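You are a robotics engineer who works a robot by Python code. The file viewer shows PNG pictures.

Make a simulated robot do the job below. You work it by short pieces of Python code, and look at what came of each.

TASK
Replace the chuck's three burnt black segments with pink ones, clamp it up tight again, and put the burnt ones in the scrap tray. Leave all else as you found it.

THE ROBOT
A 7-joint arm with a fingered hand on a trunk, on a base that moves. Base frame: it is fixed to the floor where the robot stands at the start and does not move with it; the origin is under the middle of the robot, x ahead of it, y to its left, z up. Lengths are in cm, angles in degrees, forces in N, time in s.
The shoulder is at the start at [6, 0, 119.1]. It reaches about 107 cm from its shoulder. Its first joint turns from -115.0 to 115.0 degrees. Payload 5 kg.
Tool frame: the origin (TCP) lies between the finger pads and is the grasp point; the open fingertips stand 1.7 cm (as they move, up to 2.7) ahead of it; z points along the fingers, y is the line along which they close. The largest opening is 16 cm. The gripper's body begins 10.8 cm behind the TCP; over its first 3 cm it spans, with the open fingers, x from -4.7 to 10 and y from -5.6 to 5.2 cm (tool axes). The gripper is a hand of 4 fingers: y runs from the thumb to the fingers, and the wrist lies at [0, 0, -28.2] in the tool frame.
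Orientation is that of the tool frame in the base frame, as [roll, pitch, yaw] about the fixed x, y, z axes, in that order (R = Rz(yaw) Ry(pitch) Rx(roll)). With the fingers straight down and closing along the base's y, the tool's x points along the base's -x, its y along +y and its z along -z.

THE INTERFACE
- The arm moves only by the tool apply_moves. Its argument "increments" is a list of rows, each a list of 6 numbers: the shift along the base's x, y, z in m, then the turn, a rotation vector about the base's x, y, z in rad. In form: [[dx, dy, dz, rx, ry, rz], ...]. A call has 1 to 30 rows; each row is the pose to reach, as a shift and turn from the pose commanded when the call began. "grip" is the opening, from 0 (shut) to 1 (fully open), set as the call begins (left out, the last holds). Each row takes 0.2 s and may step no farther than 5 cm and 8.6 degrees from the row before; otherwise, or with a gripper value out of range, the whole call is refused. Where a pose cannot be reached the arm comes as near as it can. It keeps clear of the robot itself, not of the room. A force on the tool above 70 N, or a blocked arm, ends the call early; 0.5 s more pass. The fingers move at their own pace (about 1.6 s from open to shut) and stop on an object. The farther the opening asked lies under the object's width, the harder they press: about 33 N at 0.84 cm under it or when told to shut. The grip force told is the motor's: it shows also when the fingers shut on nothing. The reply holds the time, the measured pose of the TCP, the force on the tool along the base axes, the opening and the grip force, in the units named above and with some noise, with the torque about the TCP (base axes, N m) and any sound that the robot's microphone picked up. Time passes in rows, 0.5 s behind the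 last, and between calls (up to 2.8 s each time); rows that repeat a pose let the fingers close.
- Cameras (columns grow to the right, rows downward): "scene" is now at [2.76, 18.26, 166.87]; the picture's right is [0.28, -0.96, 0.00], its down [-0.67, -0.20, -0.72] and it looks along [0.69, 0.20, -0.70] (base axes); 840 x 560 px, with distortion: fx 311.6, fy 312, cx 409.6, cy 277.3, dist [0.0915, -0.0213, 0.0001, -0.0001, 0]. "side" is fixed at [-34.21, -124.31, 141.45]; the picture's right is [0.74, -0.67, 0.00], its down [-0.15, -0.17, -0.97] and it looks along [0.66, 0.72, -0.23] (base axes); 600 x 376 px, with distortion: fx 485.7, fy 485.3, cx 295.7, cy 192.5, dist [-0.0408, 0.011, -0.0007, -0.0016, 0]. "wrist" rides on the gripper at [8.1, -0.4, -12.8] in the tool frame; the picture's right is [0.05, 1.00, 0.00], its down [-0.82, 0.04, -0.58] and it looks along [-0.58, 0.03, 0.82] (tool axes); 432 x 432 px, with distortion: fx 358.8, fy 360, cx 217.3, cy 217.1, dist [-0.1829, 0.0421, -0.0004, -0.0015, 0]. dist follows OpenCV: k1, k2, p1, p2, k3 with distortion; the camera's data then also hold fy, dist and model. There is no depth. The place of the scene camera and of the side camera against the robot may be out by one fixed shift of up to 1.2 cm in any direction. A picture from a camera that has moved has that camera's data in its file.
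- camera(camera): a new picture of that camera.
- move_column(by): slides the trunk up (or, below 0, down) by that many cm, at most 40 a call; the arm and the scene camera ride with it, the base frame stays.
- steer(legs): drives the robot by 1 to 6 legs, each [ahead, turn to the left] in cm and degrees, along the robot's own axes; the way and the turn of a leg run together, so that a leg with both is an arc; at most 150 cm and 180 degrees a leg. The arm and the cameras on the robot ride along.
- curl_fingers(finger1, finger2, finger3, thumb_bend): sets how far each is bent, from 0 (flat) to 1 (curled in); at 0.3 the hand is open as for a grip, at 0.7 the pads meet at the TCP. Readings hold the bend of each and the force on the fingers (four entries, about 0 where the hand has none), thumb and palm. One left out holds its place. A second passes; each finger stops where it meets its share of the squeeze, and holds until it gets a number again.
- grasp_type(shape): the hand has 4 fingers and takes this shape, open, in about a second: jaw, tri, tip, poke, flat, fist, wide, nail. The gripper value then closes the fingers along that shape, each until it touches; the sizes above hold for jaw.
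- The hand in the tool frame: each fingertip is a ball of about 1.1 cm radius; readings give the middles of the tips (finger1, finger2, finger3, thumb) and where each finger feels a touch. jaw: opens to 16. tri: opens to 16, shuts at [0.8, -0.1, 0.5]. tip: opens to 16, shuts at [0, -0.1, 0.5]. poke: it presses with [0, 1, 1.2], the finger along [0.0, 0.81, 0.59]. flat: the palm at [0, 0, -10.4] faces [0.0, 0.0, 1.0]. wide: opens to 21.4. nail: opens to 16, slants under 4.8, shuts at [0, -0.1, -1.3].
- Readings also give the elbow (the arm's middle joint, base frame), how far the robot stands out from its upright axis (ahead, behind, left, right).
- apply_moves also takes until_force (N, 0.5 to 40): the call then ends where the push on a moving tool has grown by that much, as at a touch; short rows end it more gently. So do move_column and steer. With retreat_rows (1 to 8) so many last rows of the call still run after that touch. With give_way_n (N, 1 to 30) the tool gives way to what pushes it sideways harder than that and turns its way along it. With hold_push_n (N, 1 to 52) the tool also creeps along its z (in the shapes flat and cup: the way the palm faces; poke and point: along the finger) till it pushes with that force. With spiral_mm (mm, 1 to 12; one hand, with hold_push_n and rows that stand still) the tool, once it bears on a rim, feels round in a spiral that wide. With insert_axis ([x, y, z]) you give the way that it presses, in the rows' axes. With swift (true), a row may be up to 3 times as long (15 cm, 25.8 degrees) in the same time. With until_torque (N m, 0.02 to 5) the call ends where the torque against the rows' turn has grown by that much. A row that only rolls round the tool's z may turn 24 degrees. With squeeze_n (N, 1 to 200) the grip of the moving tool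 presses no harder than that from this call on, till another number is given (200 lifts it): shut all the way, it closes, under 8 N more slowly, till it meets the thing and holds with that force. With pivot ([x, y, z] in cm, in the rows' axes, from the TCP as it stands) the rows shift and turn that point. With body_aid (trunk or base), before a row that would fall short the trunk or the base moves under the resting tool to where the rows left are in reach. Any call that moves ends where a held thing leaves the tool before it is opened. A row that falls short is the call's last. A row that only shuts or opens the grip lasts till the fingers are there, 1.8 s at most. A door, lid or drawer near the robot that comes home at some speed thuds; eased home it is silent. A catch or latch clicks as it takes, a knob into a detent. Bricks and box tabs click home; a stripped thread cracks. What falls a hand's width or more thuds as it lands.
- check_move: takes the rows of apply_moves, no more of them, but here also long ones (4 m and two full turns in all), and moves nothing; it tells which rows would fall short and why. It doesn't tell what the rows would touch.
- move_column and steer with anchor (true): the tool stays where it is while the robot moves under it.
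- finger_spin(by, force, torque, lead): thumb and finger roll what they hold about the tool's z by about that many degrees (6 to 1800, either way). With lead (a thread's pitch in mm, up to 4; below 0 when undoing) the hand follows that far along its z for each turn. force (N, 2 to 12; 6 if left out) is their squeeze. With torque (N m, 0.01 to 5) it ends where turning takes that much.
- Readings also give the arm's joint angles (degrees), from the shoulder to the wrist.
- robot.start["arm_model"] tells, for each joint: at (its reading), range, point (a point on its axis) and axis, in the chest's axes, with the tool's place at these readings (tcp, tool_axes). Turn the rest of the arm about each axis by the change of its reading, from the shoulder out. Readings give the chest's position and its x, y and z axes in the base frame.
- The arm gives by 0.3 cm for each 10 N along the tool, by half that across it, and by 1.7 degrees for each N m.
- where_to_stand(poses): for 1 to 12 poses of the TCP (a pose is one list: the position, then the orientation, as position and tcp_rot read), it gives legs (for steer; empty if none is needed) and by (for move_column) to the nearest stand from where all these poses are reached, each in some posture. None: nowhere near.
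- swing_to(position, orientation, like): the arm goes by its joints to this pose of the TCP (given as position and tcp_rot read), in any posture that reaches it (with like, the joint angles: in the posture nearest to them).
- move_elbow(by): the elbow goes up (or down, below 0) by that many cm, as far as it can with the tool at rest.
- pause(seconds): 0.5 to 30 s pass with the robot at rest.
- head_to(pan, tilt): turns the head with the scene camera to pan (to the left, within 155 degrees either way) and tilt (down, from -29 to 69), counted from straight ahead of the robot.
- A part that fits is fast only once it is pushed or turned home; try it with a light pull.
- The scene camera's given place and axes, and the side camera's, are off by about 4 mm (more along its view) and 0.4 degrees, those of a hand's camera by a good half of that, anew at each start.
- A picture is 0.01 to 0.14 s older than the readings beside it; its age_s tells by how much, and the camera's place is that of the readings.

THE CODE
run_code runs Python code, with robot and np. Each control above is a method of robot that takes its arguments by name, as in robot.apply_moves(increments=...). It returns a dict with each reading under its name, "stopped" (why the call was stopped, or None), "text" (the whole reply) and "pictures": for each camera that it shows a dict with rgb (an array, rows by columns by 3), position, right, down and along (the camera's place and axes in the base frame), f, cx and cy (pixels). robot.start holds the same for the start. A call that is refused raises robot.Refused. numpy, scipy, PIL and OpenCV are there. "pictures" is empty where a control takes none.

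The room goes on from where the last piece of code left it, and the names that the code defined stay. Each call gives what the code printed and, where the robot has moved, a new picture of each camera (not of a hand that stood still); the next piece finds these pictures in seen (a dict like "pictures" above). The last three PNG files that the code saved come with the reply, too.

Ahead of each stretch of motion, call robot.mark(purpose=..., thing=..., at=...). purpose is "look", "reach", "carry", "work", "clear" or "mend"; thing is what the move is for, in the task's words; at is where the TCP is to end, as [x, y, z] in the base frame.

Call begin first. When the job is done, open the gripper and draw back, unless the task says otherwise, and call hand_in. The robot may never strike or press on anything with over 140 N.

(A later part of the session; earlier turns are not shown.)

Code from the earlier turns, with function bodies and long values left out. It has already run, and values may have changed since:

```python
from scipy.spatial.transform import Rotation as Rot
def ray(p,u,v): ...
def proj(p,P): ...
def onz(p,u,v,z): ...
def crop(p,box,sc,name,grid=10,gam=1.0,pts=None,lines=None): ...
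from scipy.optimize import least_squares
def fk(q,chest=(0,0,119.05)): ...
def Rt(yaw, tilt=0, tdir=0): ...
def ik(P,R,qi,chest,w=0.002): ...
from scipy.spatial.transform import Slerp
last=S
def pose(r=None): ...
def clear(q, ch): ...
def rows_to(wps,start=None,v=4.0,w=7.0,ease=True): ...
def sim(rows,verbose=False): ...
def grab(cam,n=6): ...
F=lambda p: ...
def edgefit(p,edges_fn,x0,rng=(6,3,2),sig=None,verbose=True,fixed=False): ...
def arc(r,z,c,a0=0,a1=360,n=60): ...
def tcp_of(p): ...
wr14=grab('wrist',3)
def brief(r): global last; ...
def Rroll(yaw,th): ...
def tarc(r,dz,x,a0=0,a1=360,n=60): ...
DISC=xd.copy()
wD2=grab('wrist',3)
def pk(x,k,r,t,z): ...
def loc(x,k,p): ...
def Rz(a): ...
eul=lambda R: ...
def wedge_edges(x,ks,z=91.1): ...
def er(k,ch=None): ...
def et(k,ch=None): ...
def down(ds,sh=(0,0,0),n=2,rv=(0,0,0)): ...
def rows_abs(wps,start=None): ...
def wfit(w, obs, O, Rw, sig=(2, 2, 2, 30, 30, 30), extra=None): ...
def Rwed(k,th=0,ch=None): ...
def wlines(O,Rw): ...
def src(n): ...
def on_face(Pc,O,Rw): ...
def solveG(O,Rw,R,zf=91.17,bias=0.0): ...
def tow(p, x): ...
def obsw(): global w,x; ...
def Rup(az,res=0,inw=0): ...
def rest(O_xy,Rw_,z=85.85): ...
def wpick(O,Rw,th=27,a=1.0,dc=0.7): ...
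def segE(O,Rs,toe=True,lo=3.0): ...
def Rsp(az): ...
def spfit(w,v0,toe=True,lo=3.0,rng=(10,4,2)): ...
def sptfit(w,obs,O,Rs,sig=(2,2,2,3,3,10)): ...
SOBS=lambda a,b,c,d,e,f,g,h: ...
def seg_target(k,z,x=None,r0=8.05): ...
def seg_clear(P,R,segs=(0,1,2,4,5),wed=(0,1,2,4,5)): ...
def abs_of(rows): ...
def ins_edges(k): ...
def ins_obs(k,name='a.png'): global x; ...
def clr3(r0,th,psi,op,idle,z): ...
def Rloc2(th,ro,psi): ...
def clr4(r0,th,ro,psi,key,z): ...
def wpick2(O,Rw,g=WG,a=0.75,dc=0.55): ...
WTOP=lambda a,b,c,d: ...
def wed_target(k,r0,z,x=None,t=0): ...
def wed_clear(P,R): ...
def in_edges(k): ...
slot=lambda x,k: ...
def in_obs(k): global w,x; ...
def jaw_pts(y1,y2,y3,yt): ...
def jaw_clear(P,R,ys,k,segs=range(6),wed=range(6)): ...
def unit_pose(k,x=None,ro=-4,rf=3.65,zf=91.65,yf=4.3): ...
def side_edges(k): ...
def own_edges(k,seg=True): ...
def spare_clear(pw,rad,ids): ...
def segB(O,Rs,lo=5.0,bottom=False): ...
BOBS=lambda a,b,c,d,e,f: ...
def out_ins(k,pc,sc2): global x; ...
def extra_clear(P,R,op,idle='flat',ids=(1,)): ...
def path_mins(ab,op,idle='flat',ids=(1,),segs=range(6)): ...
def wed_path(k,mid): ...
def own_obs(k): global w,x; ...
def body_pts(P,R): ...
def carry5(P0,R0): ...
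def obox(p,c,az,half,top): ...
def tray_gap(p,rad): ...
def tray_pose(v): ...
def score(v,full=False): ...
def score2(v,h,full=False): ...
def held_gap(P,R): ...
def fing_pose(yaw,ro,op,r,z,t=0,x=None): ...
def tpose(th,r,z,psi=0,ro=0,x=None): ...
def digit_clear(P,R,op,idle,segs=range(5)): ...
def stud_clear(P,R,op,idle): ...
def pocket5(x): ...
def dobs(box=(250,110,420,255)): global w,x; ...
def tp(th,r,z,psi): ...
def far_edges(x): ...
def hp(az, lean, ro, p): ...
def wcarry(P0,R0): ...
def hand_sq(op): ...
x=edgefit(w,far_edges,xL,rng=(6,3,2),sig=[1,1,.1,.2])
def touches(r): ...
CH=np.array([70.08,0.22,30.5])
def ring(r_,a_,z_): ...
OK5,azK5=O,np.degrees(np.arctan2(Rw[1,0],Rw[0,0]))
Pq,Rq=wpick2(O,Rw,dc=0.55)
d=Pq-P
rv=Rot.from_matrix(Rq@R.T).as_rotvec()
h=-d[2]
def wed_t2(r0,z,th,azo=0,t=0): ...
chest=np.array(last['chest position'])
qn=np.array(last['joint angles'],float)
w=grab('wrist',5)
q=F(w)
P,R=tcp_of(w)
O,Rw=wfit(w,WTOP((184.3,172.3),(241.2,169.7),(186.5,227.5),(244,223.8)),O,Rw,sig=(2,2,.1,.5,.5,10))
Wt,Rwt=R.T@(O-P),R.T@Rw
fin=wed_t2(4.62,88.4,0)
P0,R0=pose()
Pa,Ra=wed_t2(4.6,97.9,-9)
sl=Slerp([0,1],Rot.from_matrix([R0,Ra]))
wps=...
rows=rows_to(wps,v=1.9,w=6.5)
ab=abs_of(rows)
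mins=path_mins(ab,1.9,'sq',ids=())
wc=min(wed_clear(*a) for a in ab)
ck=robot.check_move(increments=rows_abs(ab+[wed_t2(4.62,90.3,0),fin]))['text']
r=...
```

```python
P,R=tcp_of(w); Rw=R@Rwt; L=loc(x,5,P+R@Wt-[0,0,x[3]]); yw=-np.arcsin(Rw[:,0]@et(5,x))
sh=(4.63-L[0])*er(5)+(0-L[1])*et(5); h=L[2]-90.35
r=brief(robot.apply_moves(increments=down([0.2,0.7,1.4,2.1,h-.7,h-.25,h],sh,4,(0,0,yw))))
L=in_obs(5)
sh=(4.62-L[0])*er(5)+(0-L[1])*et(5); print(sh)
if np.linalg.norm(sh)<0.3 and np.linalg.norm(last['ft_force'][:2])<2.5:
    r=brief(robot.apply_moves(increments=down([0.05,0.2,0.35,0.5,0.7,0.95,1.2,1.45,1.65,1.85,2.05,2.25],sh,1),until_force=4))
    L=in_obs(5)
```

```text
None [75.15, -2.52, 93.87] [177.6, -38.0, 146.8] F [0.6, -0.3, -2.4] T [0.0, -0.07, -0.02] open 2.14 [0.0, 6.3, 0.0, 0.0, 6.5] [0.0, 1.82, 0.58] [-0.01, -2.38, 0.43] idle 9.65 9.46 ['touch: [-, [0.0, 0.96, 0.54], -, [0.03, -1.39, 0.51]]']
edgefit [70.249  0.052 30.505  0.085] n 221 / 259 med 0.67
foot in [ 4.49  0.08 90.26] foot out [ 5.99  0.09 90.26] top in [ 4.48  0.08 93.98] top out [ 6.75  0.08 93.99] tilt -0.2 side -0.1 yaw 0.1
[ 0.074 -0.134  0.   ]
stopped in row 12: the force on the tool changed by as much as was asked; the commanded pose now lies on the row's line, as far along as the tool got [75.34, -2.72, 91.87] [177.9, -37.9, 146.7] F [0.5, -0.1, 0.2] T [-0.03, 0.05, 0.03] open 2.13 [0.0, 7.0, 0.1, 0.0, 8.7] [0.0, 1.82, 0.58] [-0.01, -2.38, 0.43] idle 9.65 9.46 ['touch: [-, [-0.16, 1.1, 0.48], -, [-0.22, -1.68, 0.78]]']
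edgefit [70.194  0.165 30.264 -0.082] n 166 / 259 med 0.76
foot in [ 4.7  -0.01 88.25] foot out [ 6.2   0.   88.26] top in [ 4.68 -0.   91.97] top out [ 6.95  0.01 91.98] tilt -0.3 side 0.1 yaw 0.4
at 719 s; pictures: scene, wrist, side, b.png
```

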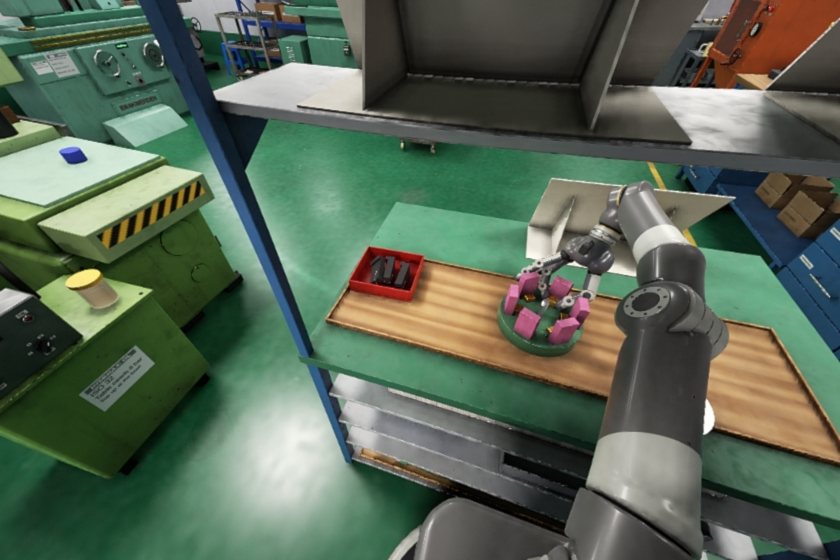

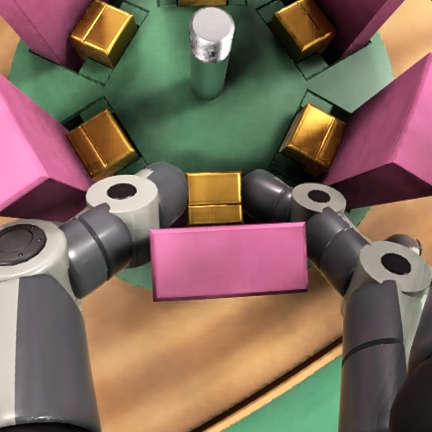

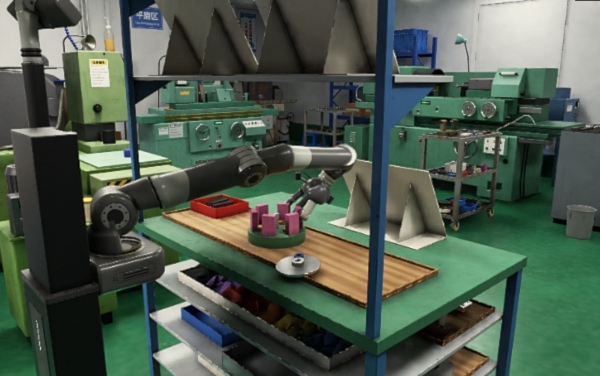

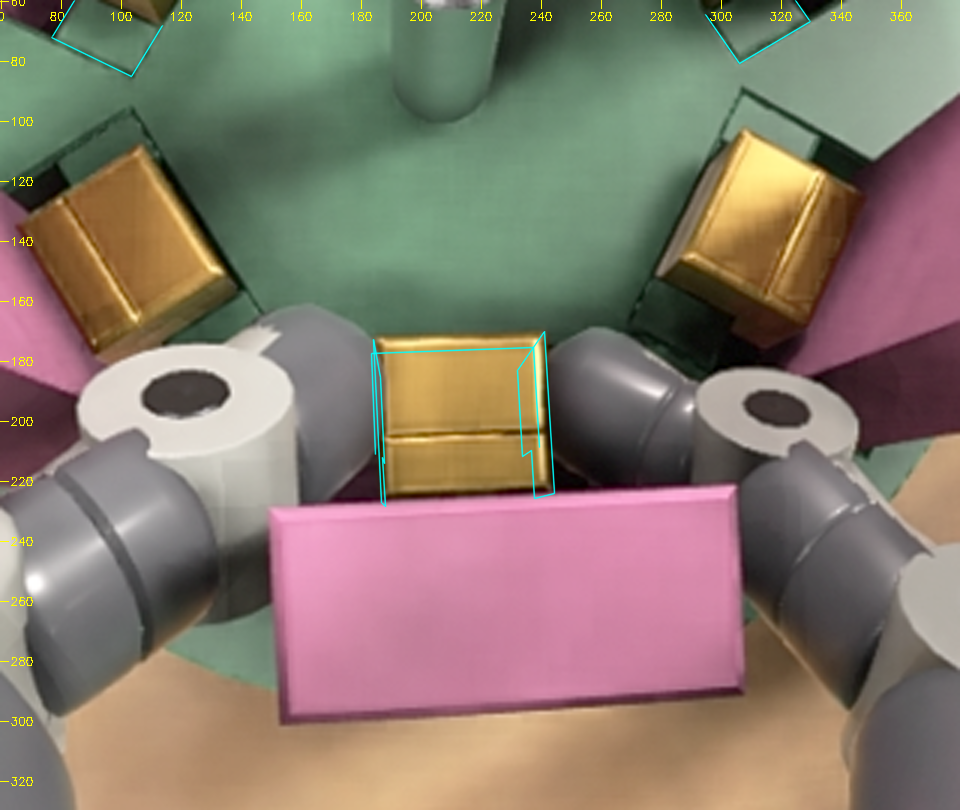

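```python
P0,R0=pose()
robot.mark(purpose='clear',thing='third brass wedge in its slot',at=[float(P0[0]),float(P0[1]),99.3])
rows=down([-0.15,-0.15,-0.15,-0.15,-0.4,-1.1,-2.3,-3.8,-5.4,-6.8,-7.4])
for i,a in ((8,2),(9,5),(10,7)): rows[i][3:]=[float(c) for c in -np.radians(a)*et(5)]
for i in range(6,11): rows[i][0:2]=[float(c) for c in (-0.3*er(5)*min(1,(i-5)/3)/100)[:2]]
sim(rows); print(path_mins(abs_of(rows)[5:],3.0,ids=()))
r=brief(robot.apply_moves(increments=rows,grip=0.185))
w=grab('wrist',5); q=F(w)
x=edgefit(w,in_edges(5),np.r_[CH,-.05],rng=(10,5,2),sig=[1,1,1,.15])
crop(w,(80,20,360,290),3.4,'b.png',grid=20,gam=.7,lines=[proj(q,np.array(e)) for e in wedge_edges(x,range(6),91.1+x[3])])
```

```text
n 11 end q [  23.   62.   43.   40.  -72.  142. -105.] max err 0.0 min shelf gap 12.8
{'seg': -0.02, 'wed': 0.92, 'stud': 3.96, 'body': 1.5, 'board': 5.5, 'disc': 18.08, 'tray': 24.44, 'spare': 9.0, 'palm': 5.85}
None [75.02, -2.44, 99.16] [177.2, -31.2, 147.1] F [-1.0, 0.2, -0.3] T [0.03, 0.0, -0.02] open 3.01 [0.0, 0.0, 0.0, 0.1, 0.0] [0.03, 2.49, 0.58] [0.0, -2.75, 0.37] idle 12.51 12.41 []
edgefit [69.998  0.236 30.563 -0.045] n 246 / 259 med 0.52
at 722 s; pictures: scene, wrist, side, b.png
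```

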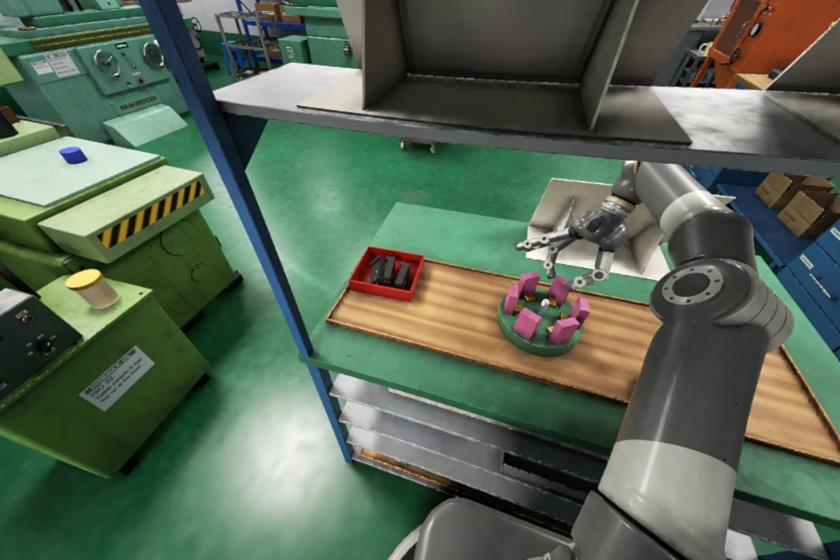

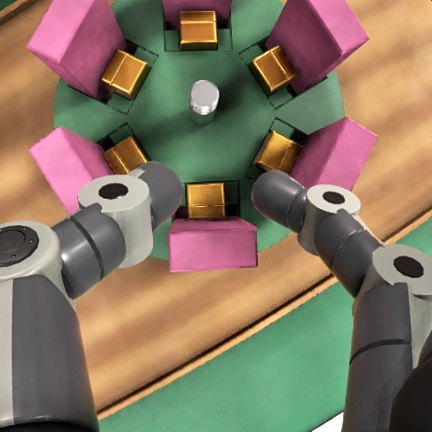

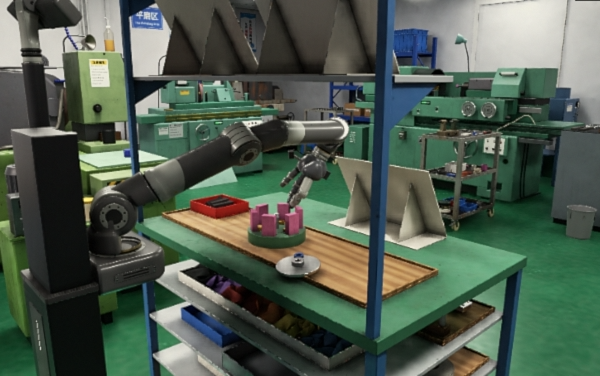

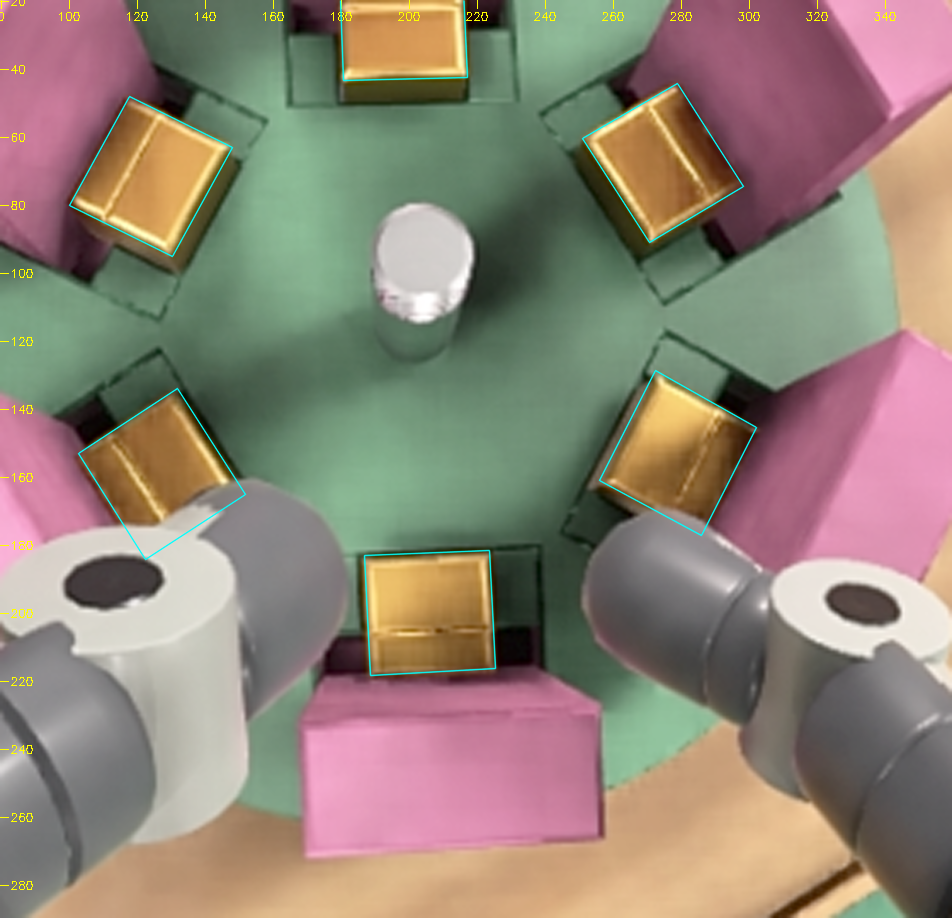

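```python
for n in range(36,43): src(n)
crop(wD2,(0,0,432,432),2,'a.png',grid=20,gam=.8)
crop(wr14,(0,0,432,432),2,'b.png',grid=20,gam=.8)
sd=grab('side',16); crop(sd,(270,240,330,285),16,'c.png',gam=.7,grid=10)
```

```text
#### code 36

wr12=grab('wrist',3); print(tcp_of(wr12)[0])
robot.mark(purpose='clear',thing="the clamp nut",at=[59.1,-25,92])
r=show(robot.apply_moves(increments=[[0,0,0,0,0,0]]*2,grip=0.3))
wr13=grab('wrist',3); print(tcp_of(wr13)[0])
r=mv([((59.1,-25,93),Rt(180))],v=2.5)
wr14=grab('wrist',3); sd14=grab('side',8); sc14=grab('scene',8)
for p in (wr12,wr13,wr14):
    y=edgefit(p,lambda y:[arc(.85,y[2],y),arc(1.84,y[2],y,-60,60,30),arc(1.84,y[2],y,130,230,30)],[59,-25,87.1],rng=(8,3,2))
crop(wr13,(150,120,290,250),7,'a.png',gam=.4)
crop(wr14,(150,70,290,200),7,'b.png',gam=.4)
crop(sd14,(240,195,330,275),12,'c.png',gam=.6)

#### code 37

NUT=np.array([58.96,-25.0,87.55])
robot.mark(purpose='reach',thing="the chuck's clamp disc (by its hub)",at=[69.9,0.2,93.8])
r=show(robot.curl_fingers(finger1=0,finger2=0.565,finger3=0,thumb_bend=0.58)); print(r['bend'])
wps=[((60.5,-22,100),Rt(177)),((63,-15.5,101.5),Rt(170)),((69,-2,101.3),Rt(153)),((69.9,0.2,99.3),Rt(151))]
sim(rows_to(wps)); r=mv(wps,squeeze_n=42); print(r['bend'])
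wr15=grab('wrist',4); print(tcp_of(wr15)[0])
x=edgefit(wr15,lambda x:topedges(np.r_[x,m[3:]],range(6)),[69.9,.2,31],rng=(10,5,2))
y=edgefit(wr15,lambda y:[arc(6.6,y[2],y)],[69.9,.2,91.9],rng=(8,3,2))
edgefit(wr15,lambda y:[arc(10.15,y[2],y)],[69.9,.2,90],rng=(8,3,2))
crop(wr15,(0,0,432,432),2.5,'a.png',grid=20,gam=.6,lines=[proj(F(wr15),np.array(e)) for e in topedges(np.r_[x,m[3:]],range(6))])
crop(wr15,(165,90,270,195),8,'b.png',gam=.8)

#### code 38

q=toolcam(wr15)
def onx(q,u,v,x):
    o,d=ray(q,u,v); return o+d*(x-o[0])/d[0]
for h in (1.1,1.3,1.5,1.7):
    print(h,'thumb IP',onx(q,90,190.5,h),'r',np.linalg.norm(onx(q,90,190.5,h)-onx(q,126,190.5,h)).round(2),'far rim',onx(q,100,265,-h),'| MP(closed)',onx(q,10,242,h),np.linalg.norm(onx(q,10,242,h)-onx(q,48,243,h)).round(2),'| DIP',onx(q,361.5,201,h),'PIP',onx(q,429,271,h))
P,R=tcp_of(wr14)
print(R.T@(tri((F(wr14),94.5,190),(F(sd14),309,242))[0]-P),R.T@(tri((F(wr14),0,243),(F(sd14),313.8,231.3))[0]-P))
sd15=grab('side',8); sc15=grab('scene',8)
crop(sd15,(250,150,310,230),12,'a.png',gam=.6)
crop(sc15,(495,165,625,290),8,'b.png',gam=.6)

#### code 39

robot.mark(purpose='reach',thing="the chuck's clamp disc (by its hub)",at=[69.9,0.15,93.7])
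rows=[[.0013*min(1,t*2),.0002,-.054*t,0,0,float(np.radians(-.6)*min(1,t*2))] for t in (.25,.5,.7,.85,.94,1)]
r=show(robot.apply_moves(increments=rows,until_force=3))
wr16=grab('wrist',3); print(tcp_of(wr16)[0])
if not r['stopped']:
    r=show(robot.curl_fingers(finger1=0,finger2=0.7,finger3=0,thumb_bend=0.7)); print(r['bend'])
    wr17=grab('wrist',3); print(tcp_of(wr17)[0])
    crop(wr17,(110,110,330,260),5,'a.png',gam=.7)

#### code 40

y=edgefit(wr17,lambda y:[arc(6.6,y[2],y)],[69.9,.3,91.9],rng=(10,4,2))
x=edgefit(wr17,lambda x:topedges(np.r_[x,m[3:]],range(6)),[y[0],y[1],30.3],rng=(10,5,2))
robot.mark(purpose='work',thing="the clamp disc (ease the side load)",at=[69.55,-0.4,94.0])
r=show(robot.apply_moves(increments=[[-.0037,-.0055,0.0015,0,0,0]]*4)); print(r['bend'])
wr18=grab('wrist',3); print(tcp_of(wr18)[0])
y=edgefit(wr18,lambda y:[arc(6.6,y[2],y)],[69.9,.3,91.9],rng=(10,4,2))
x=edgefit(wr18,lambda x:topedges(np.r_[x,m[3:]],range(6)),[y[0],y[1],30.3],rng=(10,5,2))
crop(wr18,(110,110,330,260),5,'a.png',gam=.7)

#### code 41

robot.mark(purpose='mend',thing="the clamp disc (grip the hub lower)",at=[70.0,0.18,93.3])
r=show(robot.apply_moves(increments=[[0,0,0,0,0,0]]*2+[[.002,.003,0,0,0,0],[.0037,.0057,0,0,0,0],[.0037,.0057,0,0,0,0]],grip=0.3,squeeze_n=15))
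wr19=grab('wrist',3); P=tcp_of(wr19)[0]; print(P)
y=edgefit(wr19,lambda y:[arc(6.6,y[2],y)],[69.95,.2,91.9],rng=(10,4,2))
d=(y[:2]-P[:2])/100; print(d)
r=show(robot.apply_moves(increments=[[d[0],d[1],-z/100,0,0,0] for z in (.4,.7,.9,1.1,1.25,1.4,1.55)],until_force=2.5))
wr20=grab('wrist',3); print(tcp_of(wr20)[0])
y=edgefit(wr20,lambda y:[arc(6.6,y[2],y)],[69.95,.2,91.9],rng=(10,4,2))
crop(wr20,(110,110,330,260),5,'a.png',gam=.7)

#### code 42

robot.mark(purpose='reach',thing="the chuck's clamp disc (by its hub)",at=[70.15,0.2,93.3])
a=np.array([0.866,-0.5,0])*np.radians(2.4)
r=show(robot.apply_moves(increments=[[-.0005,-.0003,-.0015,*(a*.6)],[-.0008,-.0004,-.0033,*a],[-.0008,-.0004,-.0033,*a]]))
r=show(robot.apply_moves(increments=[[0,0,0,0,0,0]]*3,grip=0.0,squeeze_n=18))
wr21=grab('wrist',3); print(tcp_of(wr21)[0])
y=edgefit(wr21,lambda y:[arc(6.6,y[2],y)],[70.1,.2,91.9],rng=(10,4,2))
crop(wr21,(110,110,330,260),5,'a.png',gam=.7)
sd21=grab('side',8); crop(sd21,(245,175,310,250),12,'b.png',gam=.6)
at 722 s; pictures: a.png, b.png, c.png
```

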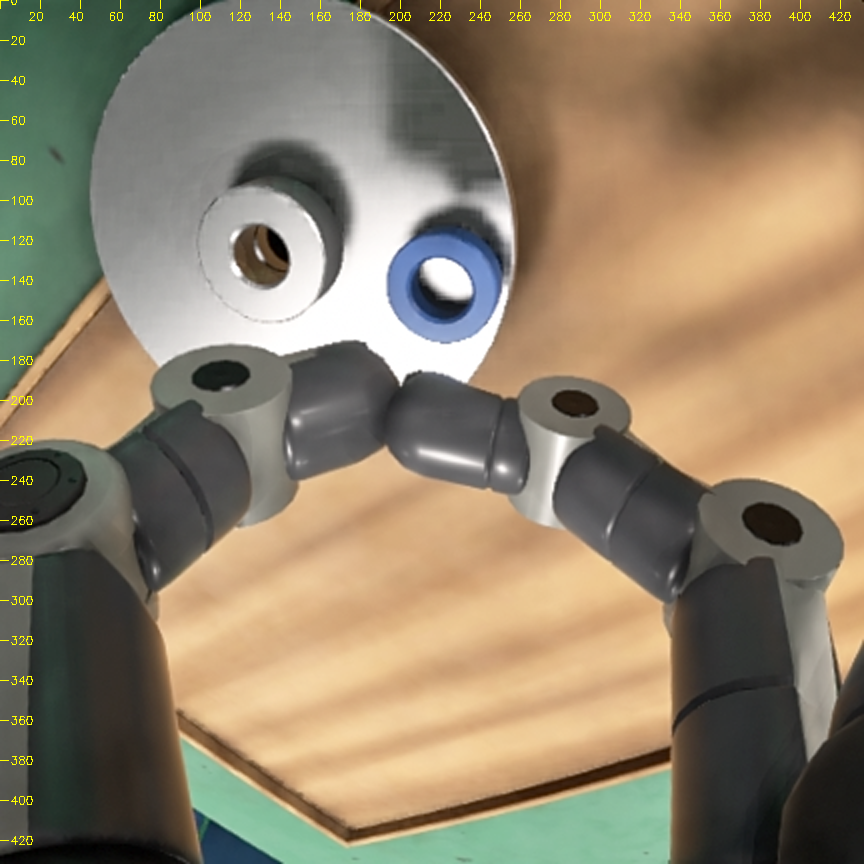

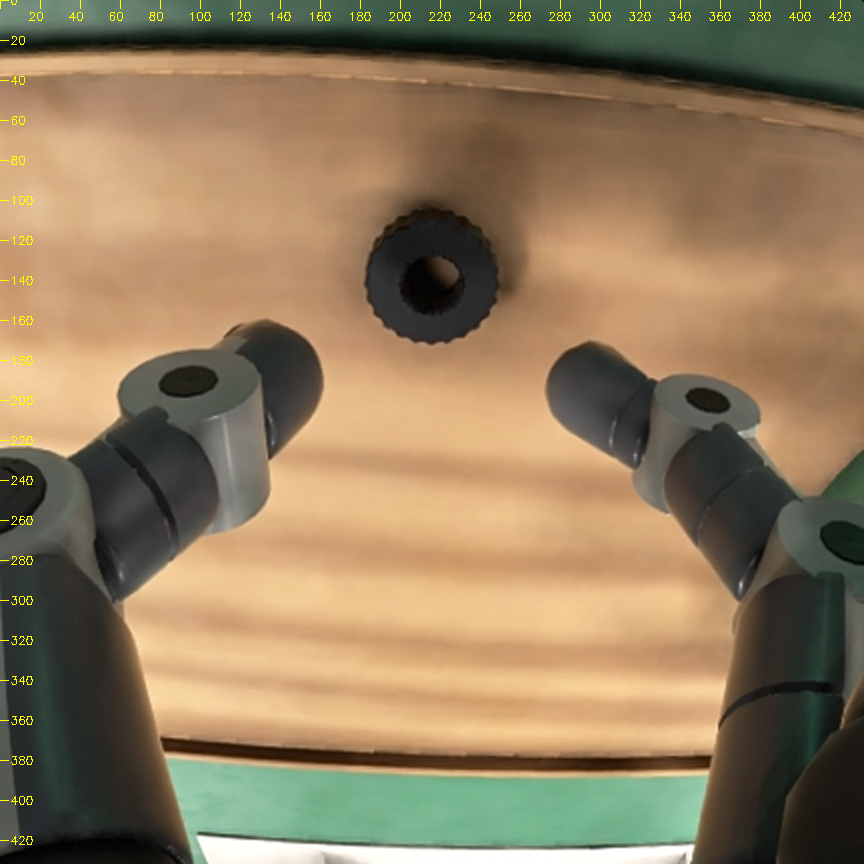

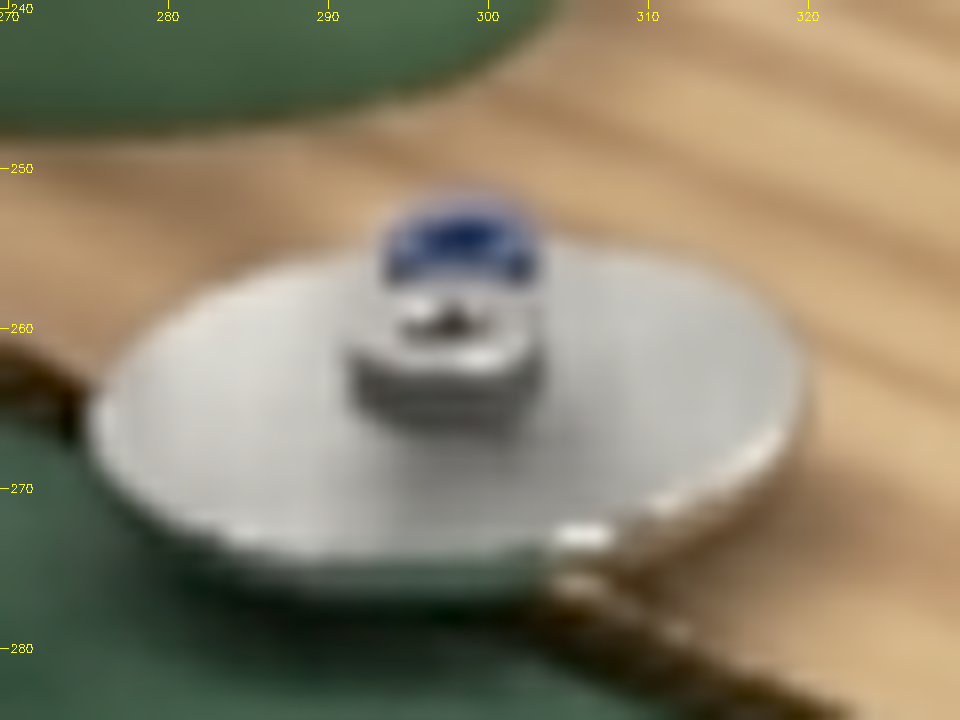

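```python
print(DISC)
xd=edgefit(wD2,lambda x:[tarc(6.6,0,x),tarc(1.9,1.3,x,n=24),tarc(0.88,1.3,x,n=14)],DISC,rng=(6,3,2))
def Rd(x): return Rot.from_rotvec([np.radians(x[3]),np.radians(x[4]),0]).as_matrix()
nD=Rd(xd)[:,2]; print('normal',nD.round(3),'tilt',np.degrees(np.arccos(nD[2])).round(1))
def onplane(q,u,v,p0,n):
    o,d=ray(q,u,v); return o+d*((p0-o)@n)/(d@n)
s0=onplane(F(wD2),222,143.5,xd[:3]+0.8*nD,nD); print(s0)
def ring_on(xd,c,r_,dz,n=24): return arc(r_,dz,[c[0],c[1]],0,360,n)@Rd(xd).T+xd[:3]
c0_=Rd(xd).T@(s0-xd[:3])
ys=edgefit(wD2,lambda y:[ring_on(xd,y,y[3],y[2]),ring_on(xd,y,y[4],y[2],14)],[c0_[0],c0_[1],0.8,1.5,0.87],rng=(4,2,2),sig=[1,1,.05,.2,.2]); print('r',np.hypot(*ys[:2]),'az',np.degrees(np.arctan2(ys[1],ys[0])))
crop(wD2,(30,0,280,200),4,'a.png',grid=20,gam=.8,lines=[proj(F(wD2),l) for l in [tarc(6.6,0,xd),tarc(1.9,1.3,xd),tarc(1.9,0,xd),tarc(.88,1.3,xd),ring_on(xd,ys,ys[3],ys[2]),ring_on(xd,ys,ys[4],ys[2]),ring_on(xd,ys,ys[3],0)]])
crop(sd,(270,240,330,285),16,'c.png',gam=.7,grid=10,lines=[proj(F(sd),l) for l in [tarc(6.6,0,xd),tarc(1.9,1.3,xd),ring_on(xd,ys,1.5,.8)]])
print(tcp_of(wD2)[0],eul(tcp_of(wD2)[1]))
```

```text
[ 56.592 -26.469  88.245   0.951  -1.778]
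edgefit [ 56.541 -26.625  88.18    0.171  -6.556] n 74 / 95 med 0.46
normal [-0.114 -0.003  0.993] tilt 6.6
[ 60.159 -23.338  89.411]
edgefit [3.71  3.164 0.8   1.488 0.839] n 36 / 36 med 0.31
r 4.875313994678666 az 40.45760657874198
[ 60.852 -23.358  93.787] [-169.9205927809252, 0.17892401360165106, 135.3364799789765]
at 722 s; pictures: a.png, c.png
```

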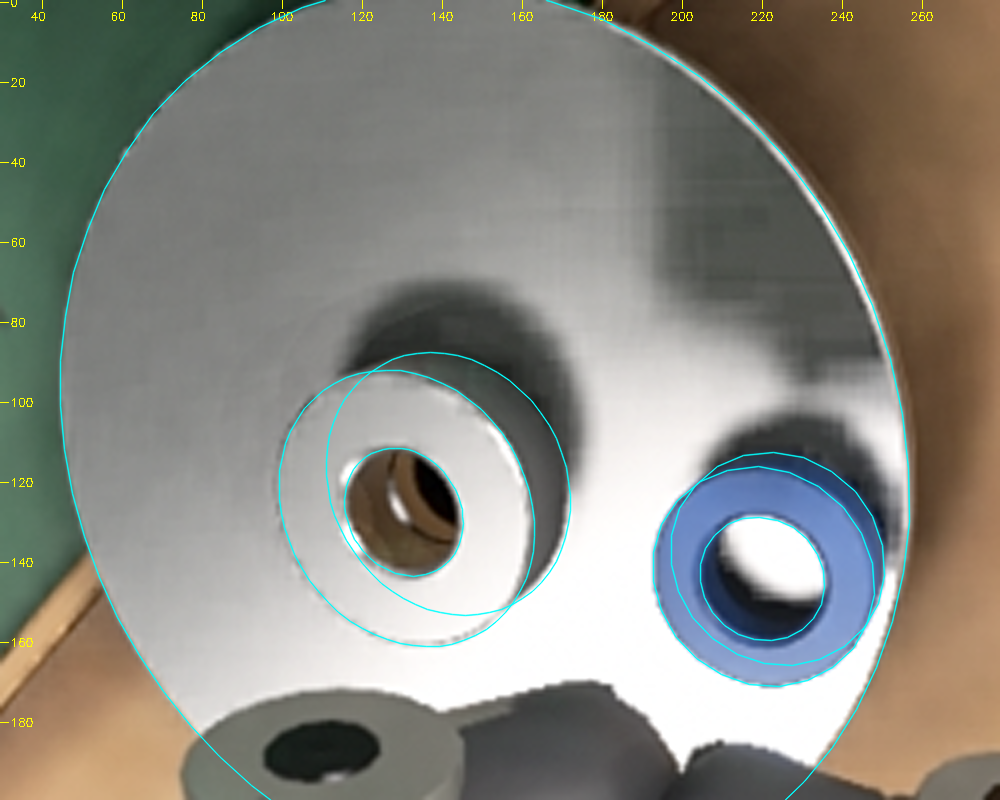

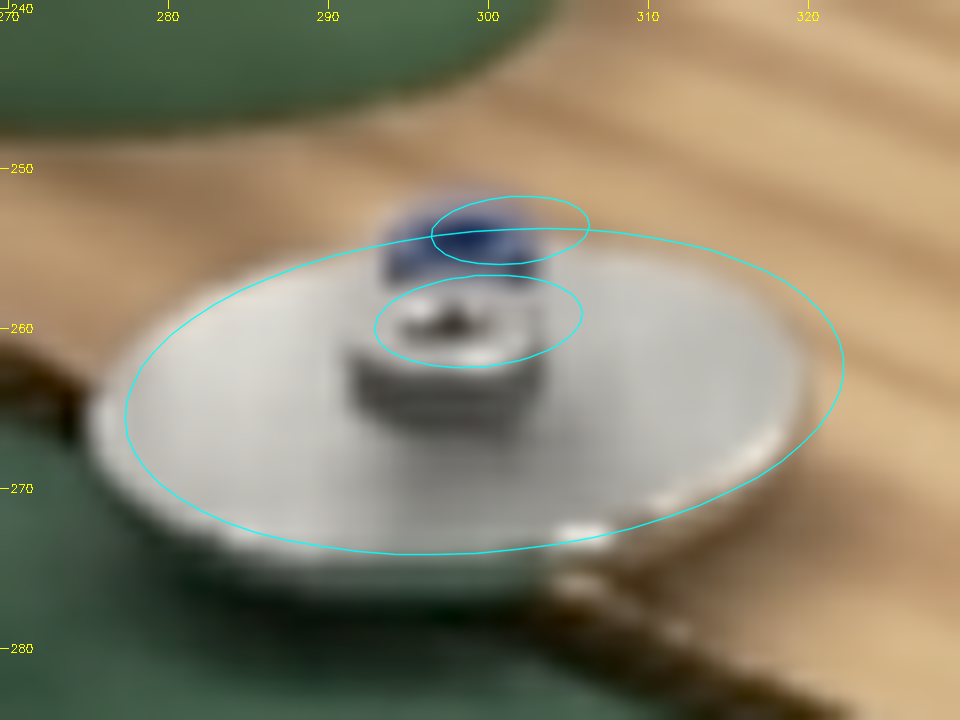

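```python
def uaz(a): return np.array([np.cos(np.radians(a)),np.sin(np.radians(a)),0])
def spacer_pose(c,face_z,azu,op=4.4,ro=-12.5,back=2.8,hf=1.3):
    R=Rroll(azu+270,ro); return np.r_[c[:2],face_z+hf]-back*uaz(azu)-R@np.array([0,op/2+1.1,0.6]),R
PSg,RSg=spacer_pose(s0,s0[2]-0.8,82); print(PSg,eul(RSg))
P0,R0=pose()
top=PSg+[0,0,11.0]
wps=[(P0+[-0.5,-1,1.8],Rt(140,20,150)),(np.array([69,-11,101.3]),Rt(95,5,150)),(np.array([64,-19,100.8]),Rroll(40,-6)),(top,RSg)]
rows=rows_to(wps,v=2.6,w=8.2); sim(rows,False); ab=abs_of(rows); mins=path_mins(ab,4.4,ids=()); print(mins)
qn=np.array(last['joint angles'],float); chest=np.array(last['chest position']); gaps=[]
for p,R_ in ab: qn,e=ik(p,R_,qn,chest); gaps.append(round(float(clear(qn,chest)),1))
print(gaps,fk(qn,chest)[2][3],fk(qn,chest)[2][5])
```

```text
[ 60.236 -22.792  89.783] [167.5, 0.0, -8.000000000000025]
n 23 end q [ 45.  17.  30. 102. -44.  74.  72.] max err 0.0 min shelf gap 0.3
{'seg': 1.33, 'wed': 6.95, 'stud': 5.32, 'body': 8.03, 'board': 12.03, 'disc': 9.23, 'tray': 26.13, 'spare': 9.0, 'palm': 11.44}
[11.5, 9.2, 6.7, 5.0, 3.8, 3.1, 2.4, 1.6, 1.0, 0.7, 0.5, 0.3, 0.3, 0.3, 0.4, 0.4, 0.4, 0.4, 0.4, 0.5, 0.5, 0.5, 0.5] [ 25.135  -8.867 142.635] [ 61.088 -16.759 128.296]
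at 722 s; pictures: none, as the robot has not moved
```

```python
P0,R0=pose()
mid=np.array([71.0,-21.0,100.8]); Rm=Rt(95)
wps=[(P0+[-0.3,-1,1.6],Rt(142,24,150)),(np.array([73,-11,101.2]),Rt(120,10,150)),(mid,Rm)]
rows=rows_to(wps,v=2.8,w=8.0); sim(rows); ab=abs_of(rows); mins=path_mins(ab+[(mid-[0,0,7],Rm)],3.5,ids=()); print(mins)
qn=np.array(last['joint angles'],float); gaps=[]
for p,R_ in ab: qn,e=ik(p,R_,qn,chest); gaps.append(round(float(clear(qn,chest)),1))
print(gaps)
if min(gaps)>2.5 and min(mins.values())>1:
    robot.mark(purpose='reach',thing='blue spacer lying on the clamp disc',at=[float(a) for a in PSg])
    r=brief(robot.apply_moves(increments=rows,grip=0.275,squeeze_n=200))
    r=brief(robot.move_column(by=-7)); print(r['chest position'],r['joint angles'])
    P0,R0=pose()
    wps=[(np.array([65,-22.5,94.0]),Rroll(40,-6)),(PSg+[0,0,3.6],RSg)]
    rows=rows_to(wps,v=2.2,w=8.2); sim(rows); ab=abs_of(rows); mins=path_mins(ab,4.4,ids=()); print(mins)
    if min(mins.values())>1:
        r=brief(robot.apply_moves(increments=rows+[rows[-1]])); print(r['joint angles'],r['fingertips'])
        w=grab('wrist',5); q=F(w)
        crop(w,(0,0,432,432),2,'a.png',grid=20,gam=.8,lines=[proj(q,l) for l in [tarc(6.6,0,xd),tarc(1.9,1.3,xd),ring_on(xd,ys,1.5,.8)]])
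```

```text
n 11 end q [ 50.  38.  46.  79. -53.  89. -34.] max err 0.0 min shelf gap 2.4
{'seg': 1.44, 'wed': 7.08, 'stud': 5.24, 'body': 8.1, 'board': 6.25, 'disc': 5.99, 'tray': 26.16, 'spare': 9.0, 'palm': 9.93}
[11.8, 9.9, 7.8, 6.0, 4.5, 3.6, 3.6, 3.0, 2.7, 2.4, 2.4]
at 722 s; pictures: none, as the robot has not moved
```

```python
mid=np.array([72.5,-21.0,99.8]); Rm=Rt(95)
wps=[(P0+[-0.1,-1,1.4],Rt(142,24,150)),(np.array([74,-11,100.8]),Rt(120,10,150)),(mid,Rm)]
rows=rows_to(wps,v=2.8,w=8.0); sim(rows); ab=abs_of(rows); mins=path_mins(ab+[(mid-[0,0,7],Rm)],3.5,ids=()); print(mins)
qn=np.array(last['joint angles'],float); gaps=[]
for p,R_ in ab: qn,e=ik(p,R_,qn,chest); gaps.append(round(float(clear(qn,chest)),1))
print(gaps)
if min(gaps)>2.8 and min(mins.values())>1:
    robot.mark(purpose='reach',thing='blue spacer lying on the clamp disc',at=[float(a) for a in PSg])
    r=brief(robot.apply_moves(increments=rows,grip=0.275,squeeze_n=200))
    r=brief(robot.move_column(by=-6.5)); print(r['chest position'],r['joint angles'])
    P0,R0=pose()
    wps=[(np.array([65.5,-22.5,93.6]),Rroll(40,-6)),(PSg+[0,0,3.6],RSg)]
    rows=rows_to(wps,v=2.2,w=8.2); sim(rows); ab=abs_of(rows); mins=path_mins(ab,4.4,ids=()); print(mins)
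    if min(mins.values())>1:
        r=brief(robot.apply_moves(increments=rows+[rows[-1]])); print(r['joint angles'],r['fingertips'])
        w=grab('wrist',5); q=F(w)
        crop(w,(0,0,432,432),2,'a.png',grid=20,gam=.8,lines=[proj(q,l) for l in [tarc(6.6,0,xd),tarc(1.9,1.3,xd),ring_on(xd,ys,1.5,.8)]])
```

```text
n 11 end q [ 48.  40.  46.  76. -55.  90. -33.] max err 0.0 min shelf gap 3.3
{'seg': 1.38, 'wed': 7.04, 'stud': 5.23, 'body': 8.05, 'board': 5.25, 'disc': 6.72, 'tray': 26.14, 'spare': 9.0, 'palm': 8.96}
[11.8, 10.1, 8.2, 6.6, 5.1, 4.1, 3.9, 3.9, 3.5, 3.3, 3.3]
None [72.46, -21.09, 99.89] [179.9, 0.2, 95.2] F [0.8, -0.9, 0.0] T [0.02, -0.01, -0.03] open 4.4 [0.1, 0.1, 0.0, 0.0, 0.0] [-0.02, 3.27, 0.55] [-0.04, -3.46, 0.44] idle 12.51 12.41 []
None [72.53, -21.23, 93.28] [-180.0, 0.2, 95.4] F [0.3, -0.8, -0.3] T [-0.03, -0.02, -0.01] open 4.4 [0.0, 0.0, 0.1, 0.0, 0.0] [-0.02, 3.27, 0.55] [-0.04, -3.46, 0.44] idle 12.51 12.41 []
[7.51, 0.02, 100.27] [49.0, 41.0, 48.6, 76.1, -57.5, 90.7, -32.6]
n 15 end q [ 49.  18.  36. 104. -47.  73.  75.] max err 0.0 min shelf gap 6.9
{'seg': 7.47, 'wed': 11.37, 'stud': 15.35, 'body': 9.14, 'board': 5.17, 'disc': 2.08, 'tray': 46.91, 'spare': 9.0, 'palm': 8.62}
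None [60.25, -22.67, 93.5] [167.4, -0.2, -8.3] F [-0.7, 0.5, -1.0] T [-0.01, -0.05, 0.01] open 4.4 [0.0, 0.1, 0.0, 0.1, 0.0] [-0.02, 3.27, 0.55] [-0.04, -3.46, 0.44] idle 12.51 12.41 []
[48.9, 18.1, 35.3, 103.6, -46.4, 73.3, 75.2] [[3.09, 12.51, -1.48], [-0.02, 3.27, 0.55], [-3.04, 12.41, -1.52], [-0.04, -3.46, 0.44]]
at 729 s; pictures: scene, wrist, side, a.png
```

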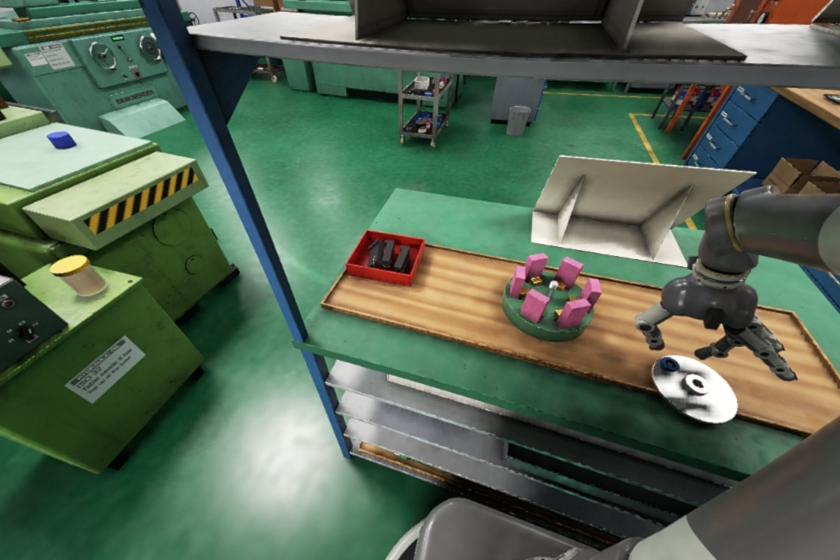

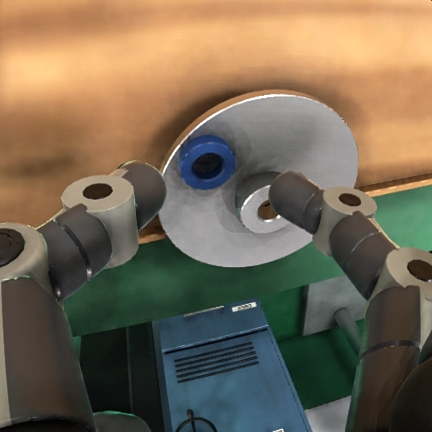

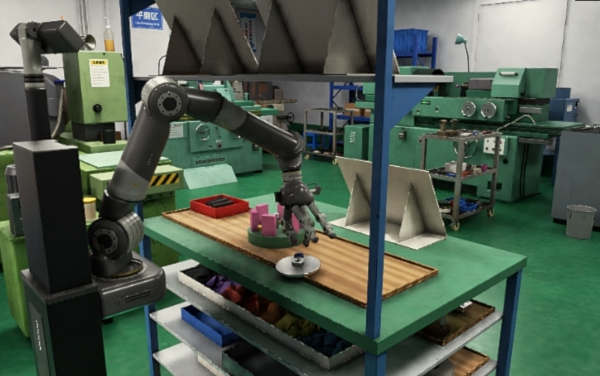

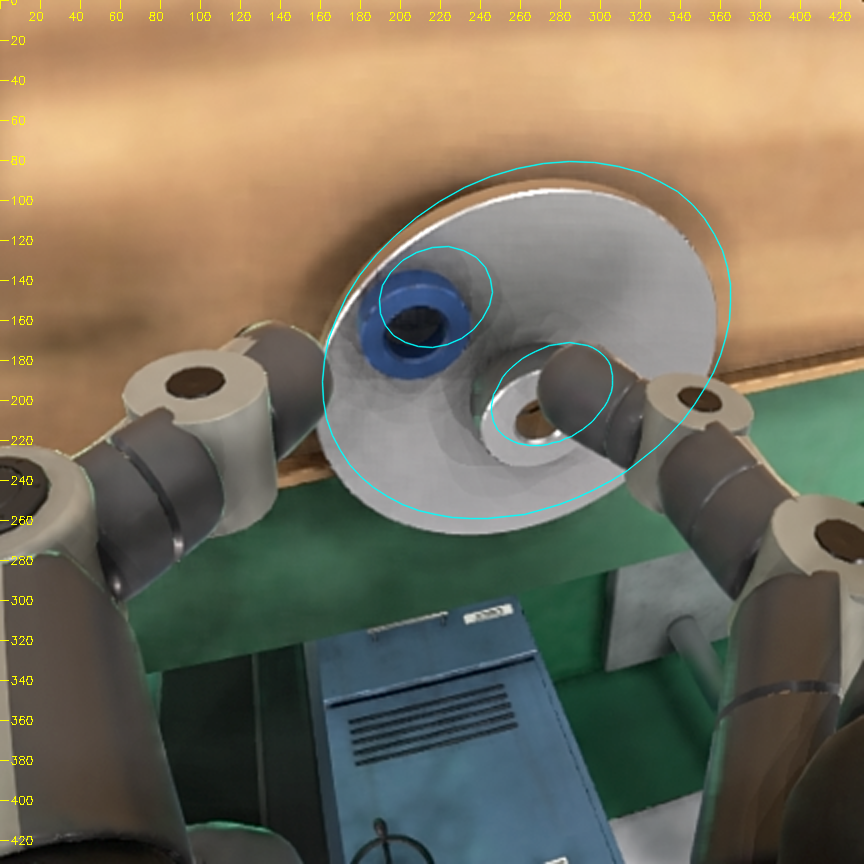

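```python
q=F(w)
pts=np.array([(165,172),(180,147),(205,121),(240,101),(280,94.5),(320,103),(345,121),(358,160),(355,188),(310,242),(275,261),(235,267),(195,258),(170,238)])
def rs(x):
    c=proj(q,tarc(6.6,0,x,n=720)); return [np.min(np.linalg.norm(c-p,axis=1)) for p in pts]
so=least_squares(rs,[55.9,-26.3,88.1,0,-6]); print(so.x.round(2),np.round(so.fun,1))
def dedges(x): return [tarc(6.6,0,x,-60,75,30),tarc(6.6,0,x,115,235,26),tarc(1.9,1.3,x,60,200,10)]
xd2=edgefit(w,dedges,so.x,rng=(3,2,2)); nD=Rd(xd2)[:,2]; print('normal',nD.round(3))
s0=onplane(q,207,166,xd2[:3]+0.8*nD,nD); c0_=Rd(xd2).T@(s0-xd2[:3])
ys=edgefit(w,lambda y:[ring_on(xd2,y,1.49,y[2]),ring_on(xd2,y,0.84,y[2],14)],[c0_[0],c0_[1],0.8],rng=(4,2,2),sig=[1,1,.03]); print('r',np.hypot(*ys[:2]),'az',np.degrees(np.arctan2(ys[1],ys[0])))
crop(w,(140,70,380,290),4,'a.png',grid=20,gam=.8,lines=[proj(q,l) for l in [tarc(6.6,0,xd2),tarc(6.6,-0.77,xd2,-60,90),tarc(1.9,1.3,xd2),tarc(1.9,0,xd2),ring_on(xd2,ys,1.49,.8),ring_on(xd2,ys,.84,.8),ring_on(xd2,ys,1.49,0)]])
P,R=tcp_of(w); print([ (Rd(xd2).T@(P+R@np.array(last['fingertips'][i])-xd2[:3])).round(2) for i in(1,3)])
print('rim',[onz(q,u,v,86.6).round(2) for u,v in((400,185),(400,190),(150,236),(150,242))])
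```

```text
[ 55.71 -26.41  87.97  -0.01  -5.18] [0.1 0.8 0.2 1.  0.1 0.8 0.3 0.7 1.1 0.8 0.5 0.3 0.2 0.7]
edgefit [ 55.824 -26.274  88.085   0.178  -5.806] n 56 / 63 med 0.18
normal [-0.101 -0.003  0.995]
edgefit [3.454 3.41  0.809] n 35 / 36 med 0.27
r 4.853556919241709 az 44.62984831068306
[array([4.21, 0.58, 5.15]), array([5.  , 7.1 , 3.69])]
rim [array([ 53.16, -38.11,  86.6 ]), array([ 52.67, -38.22,  86.6 ]), array([ 53.36, -18.73,  86.6 ]), array([ 52.86, -18.63,  86.6 ])]
at 729 s; pictures: a.png
```

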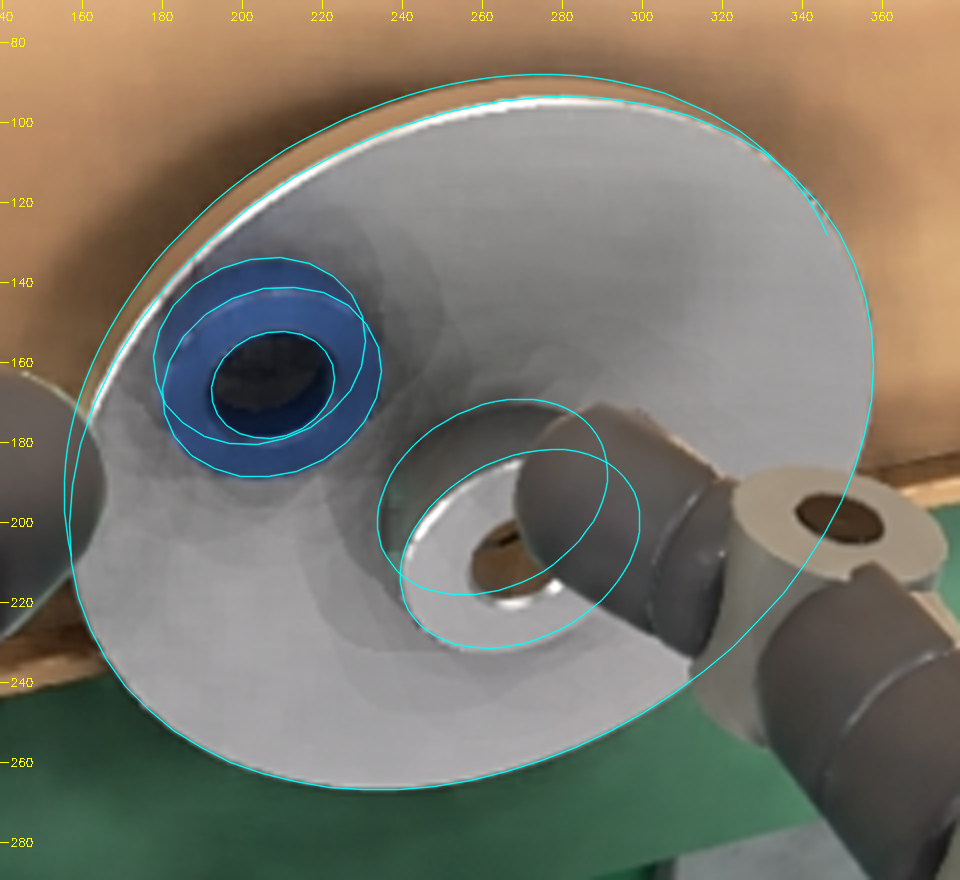

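```python
crop(wr14,(120,10,240,60),8,'a.png',grid=10,gam=.7)
crop(w,(360,165,432,215),12,'b.png',grid=10,gam=.7)
for v_ in (24,28,36,38,42): print(v_,onz(F(wr14),160,v_,86.6).round(2))
```

```text
24 [ 52.98 -28.12  86.6 ]
28 [ 53.18 -28.12  86.6 ]
36 [ 53.57 -28.13  86.6 ]
38 [ 53.68 -28.13  86.6 ]
42 [ 53.88 -28.13  86.6 ]
at 729 s; pictures: a.png, b.png
```

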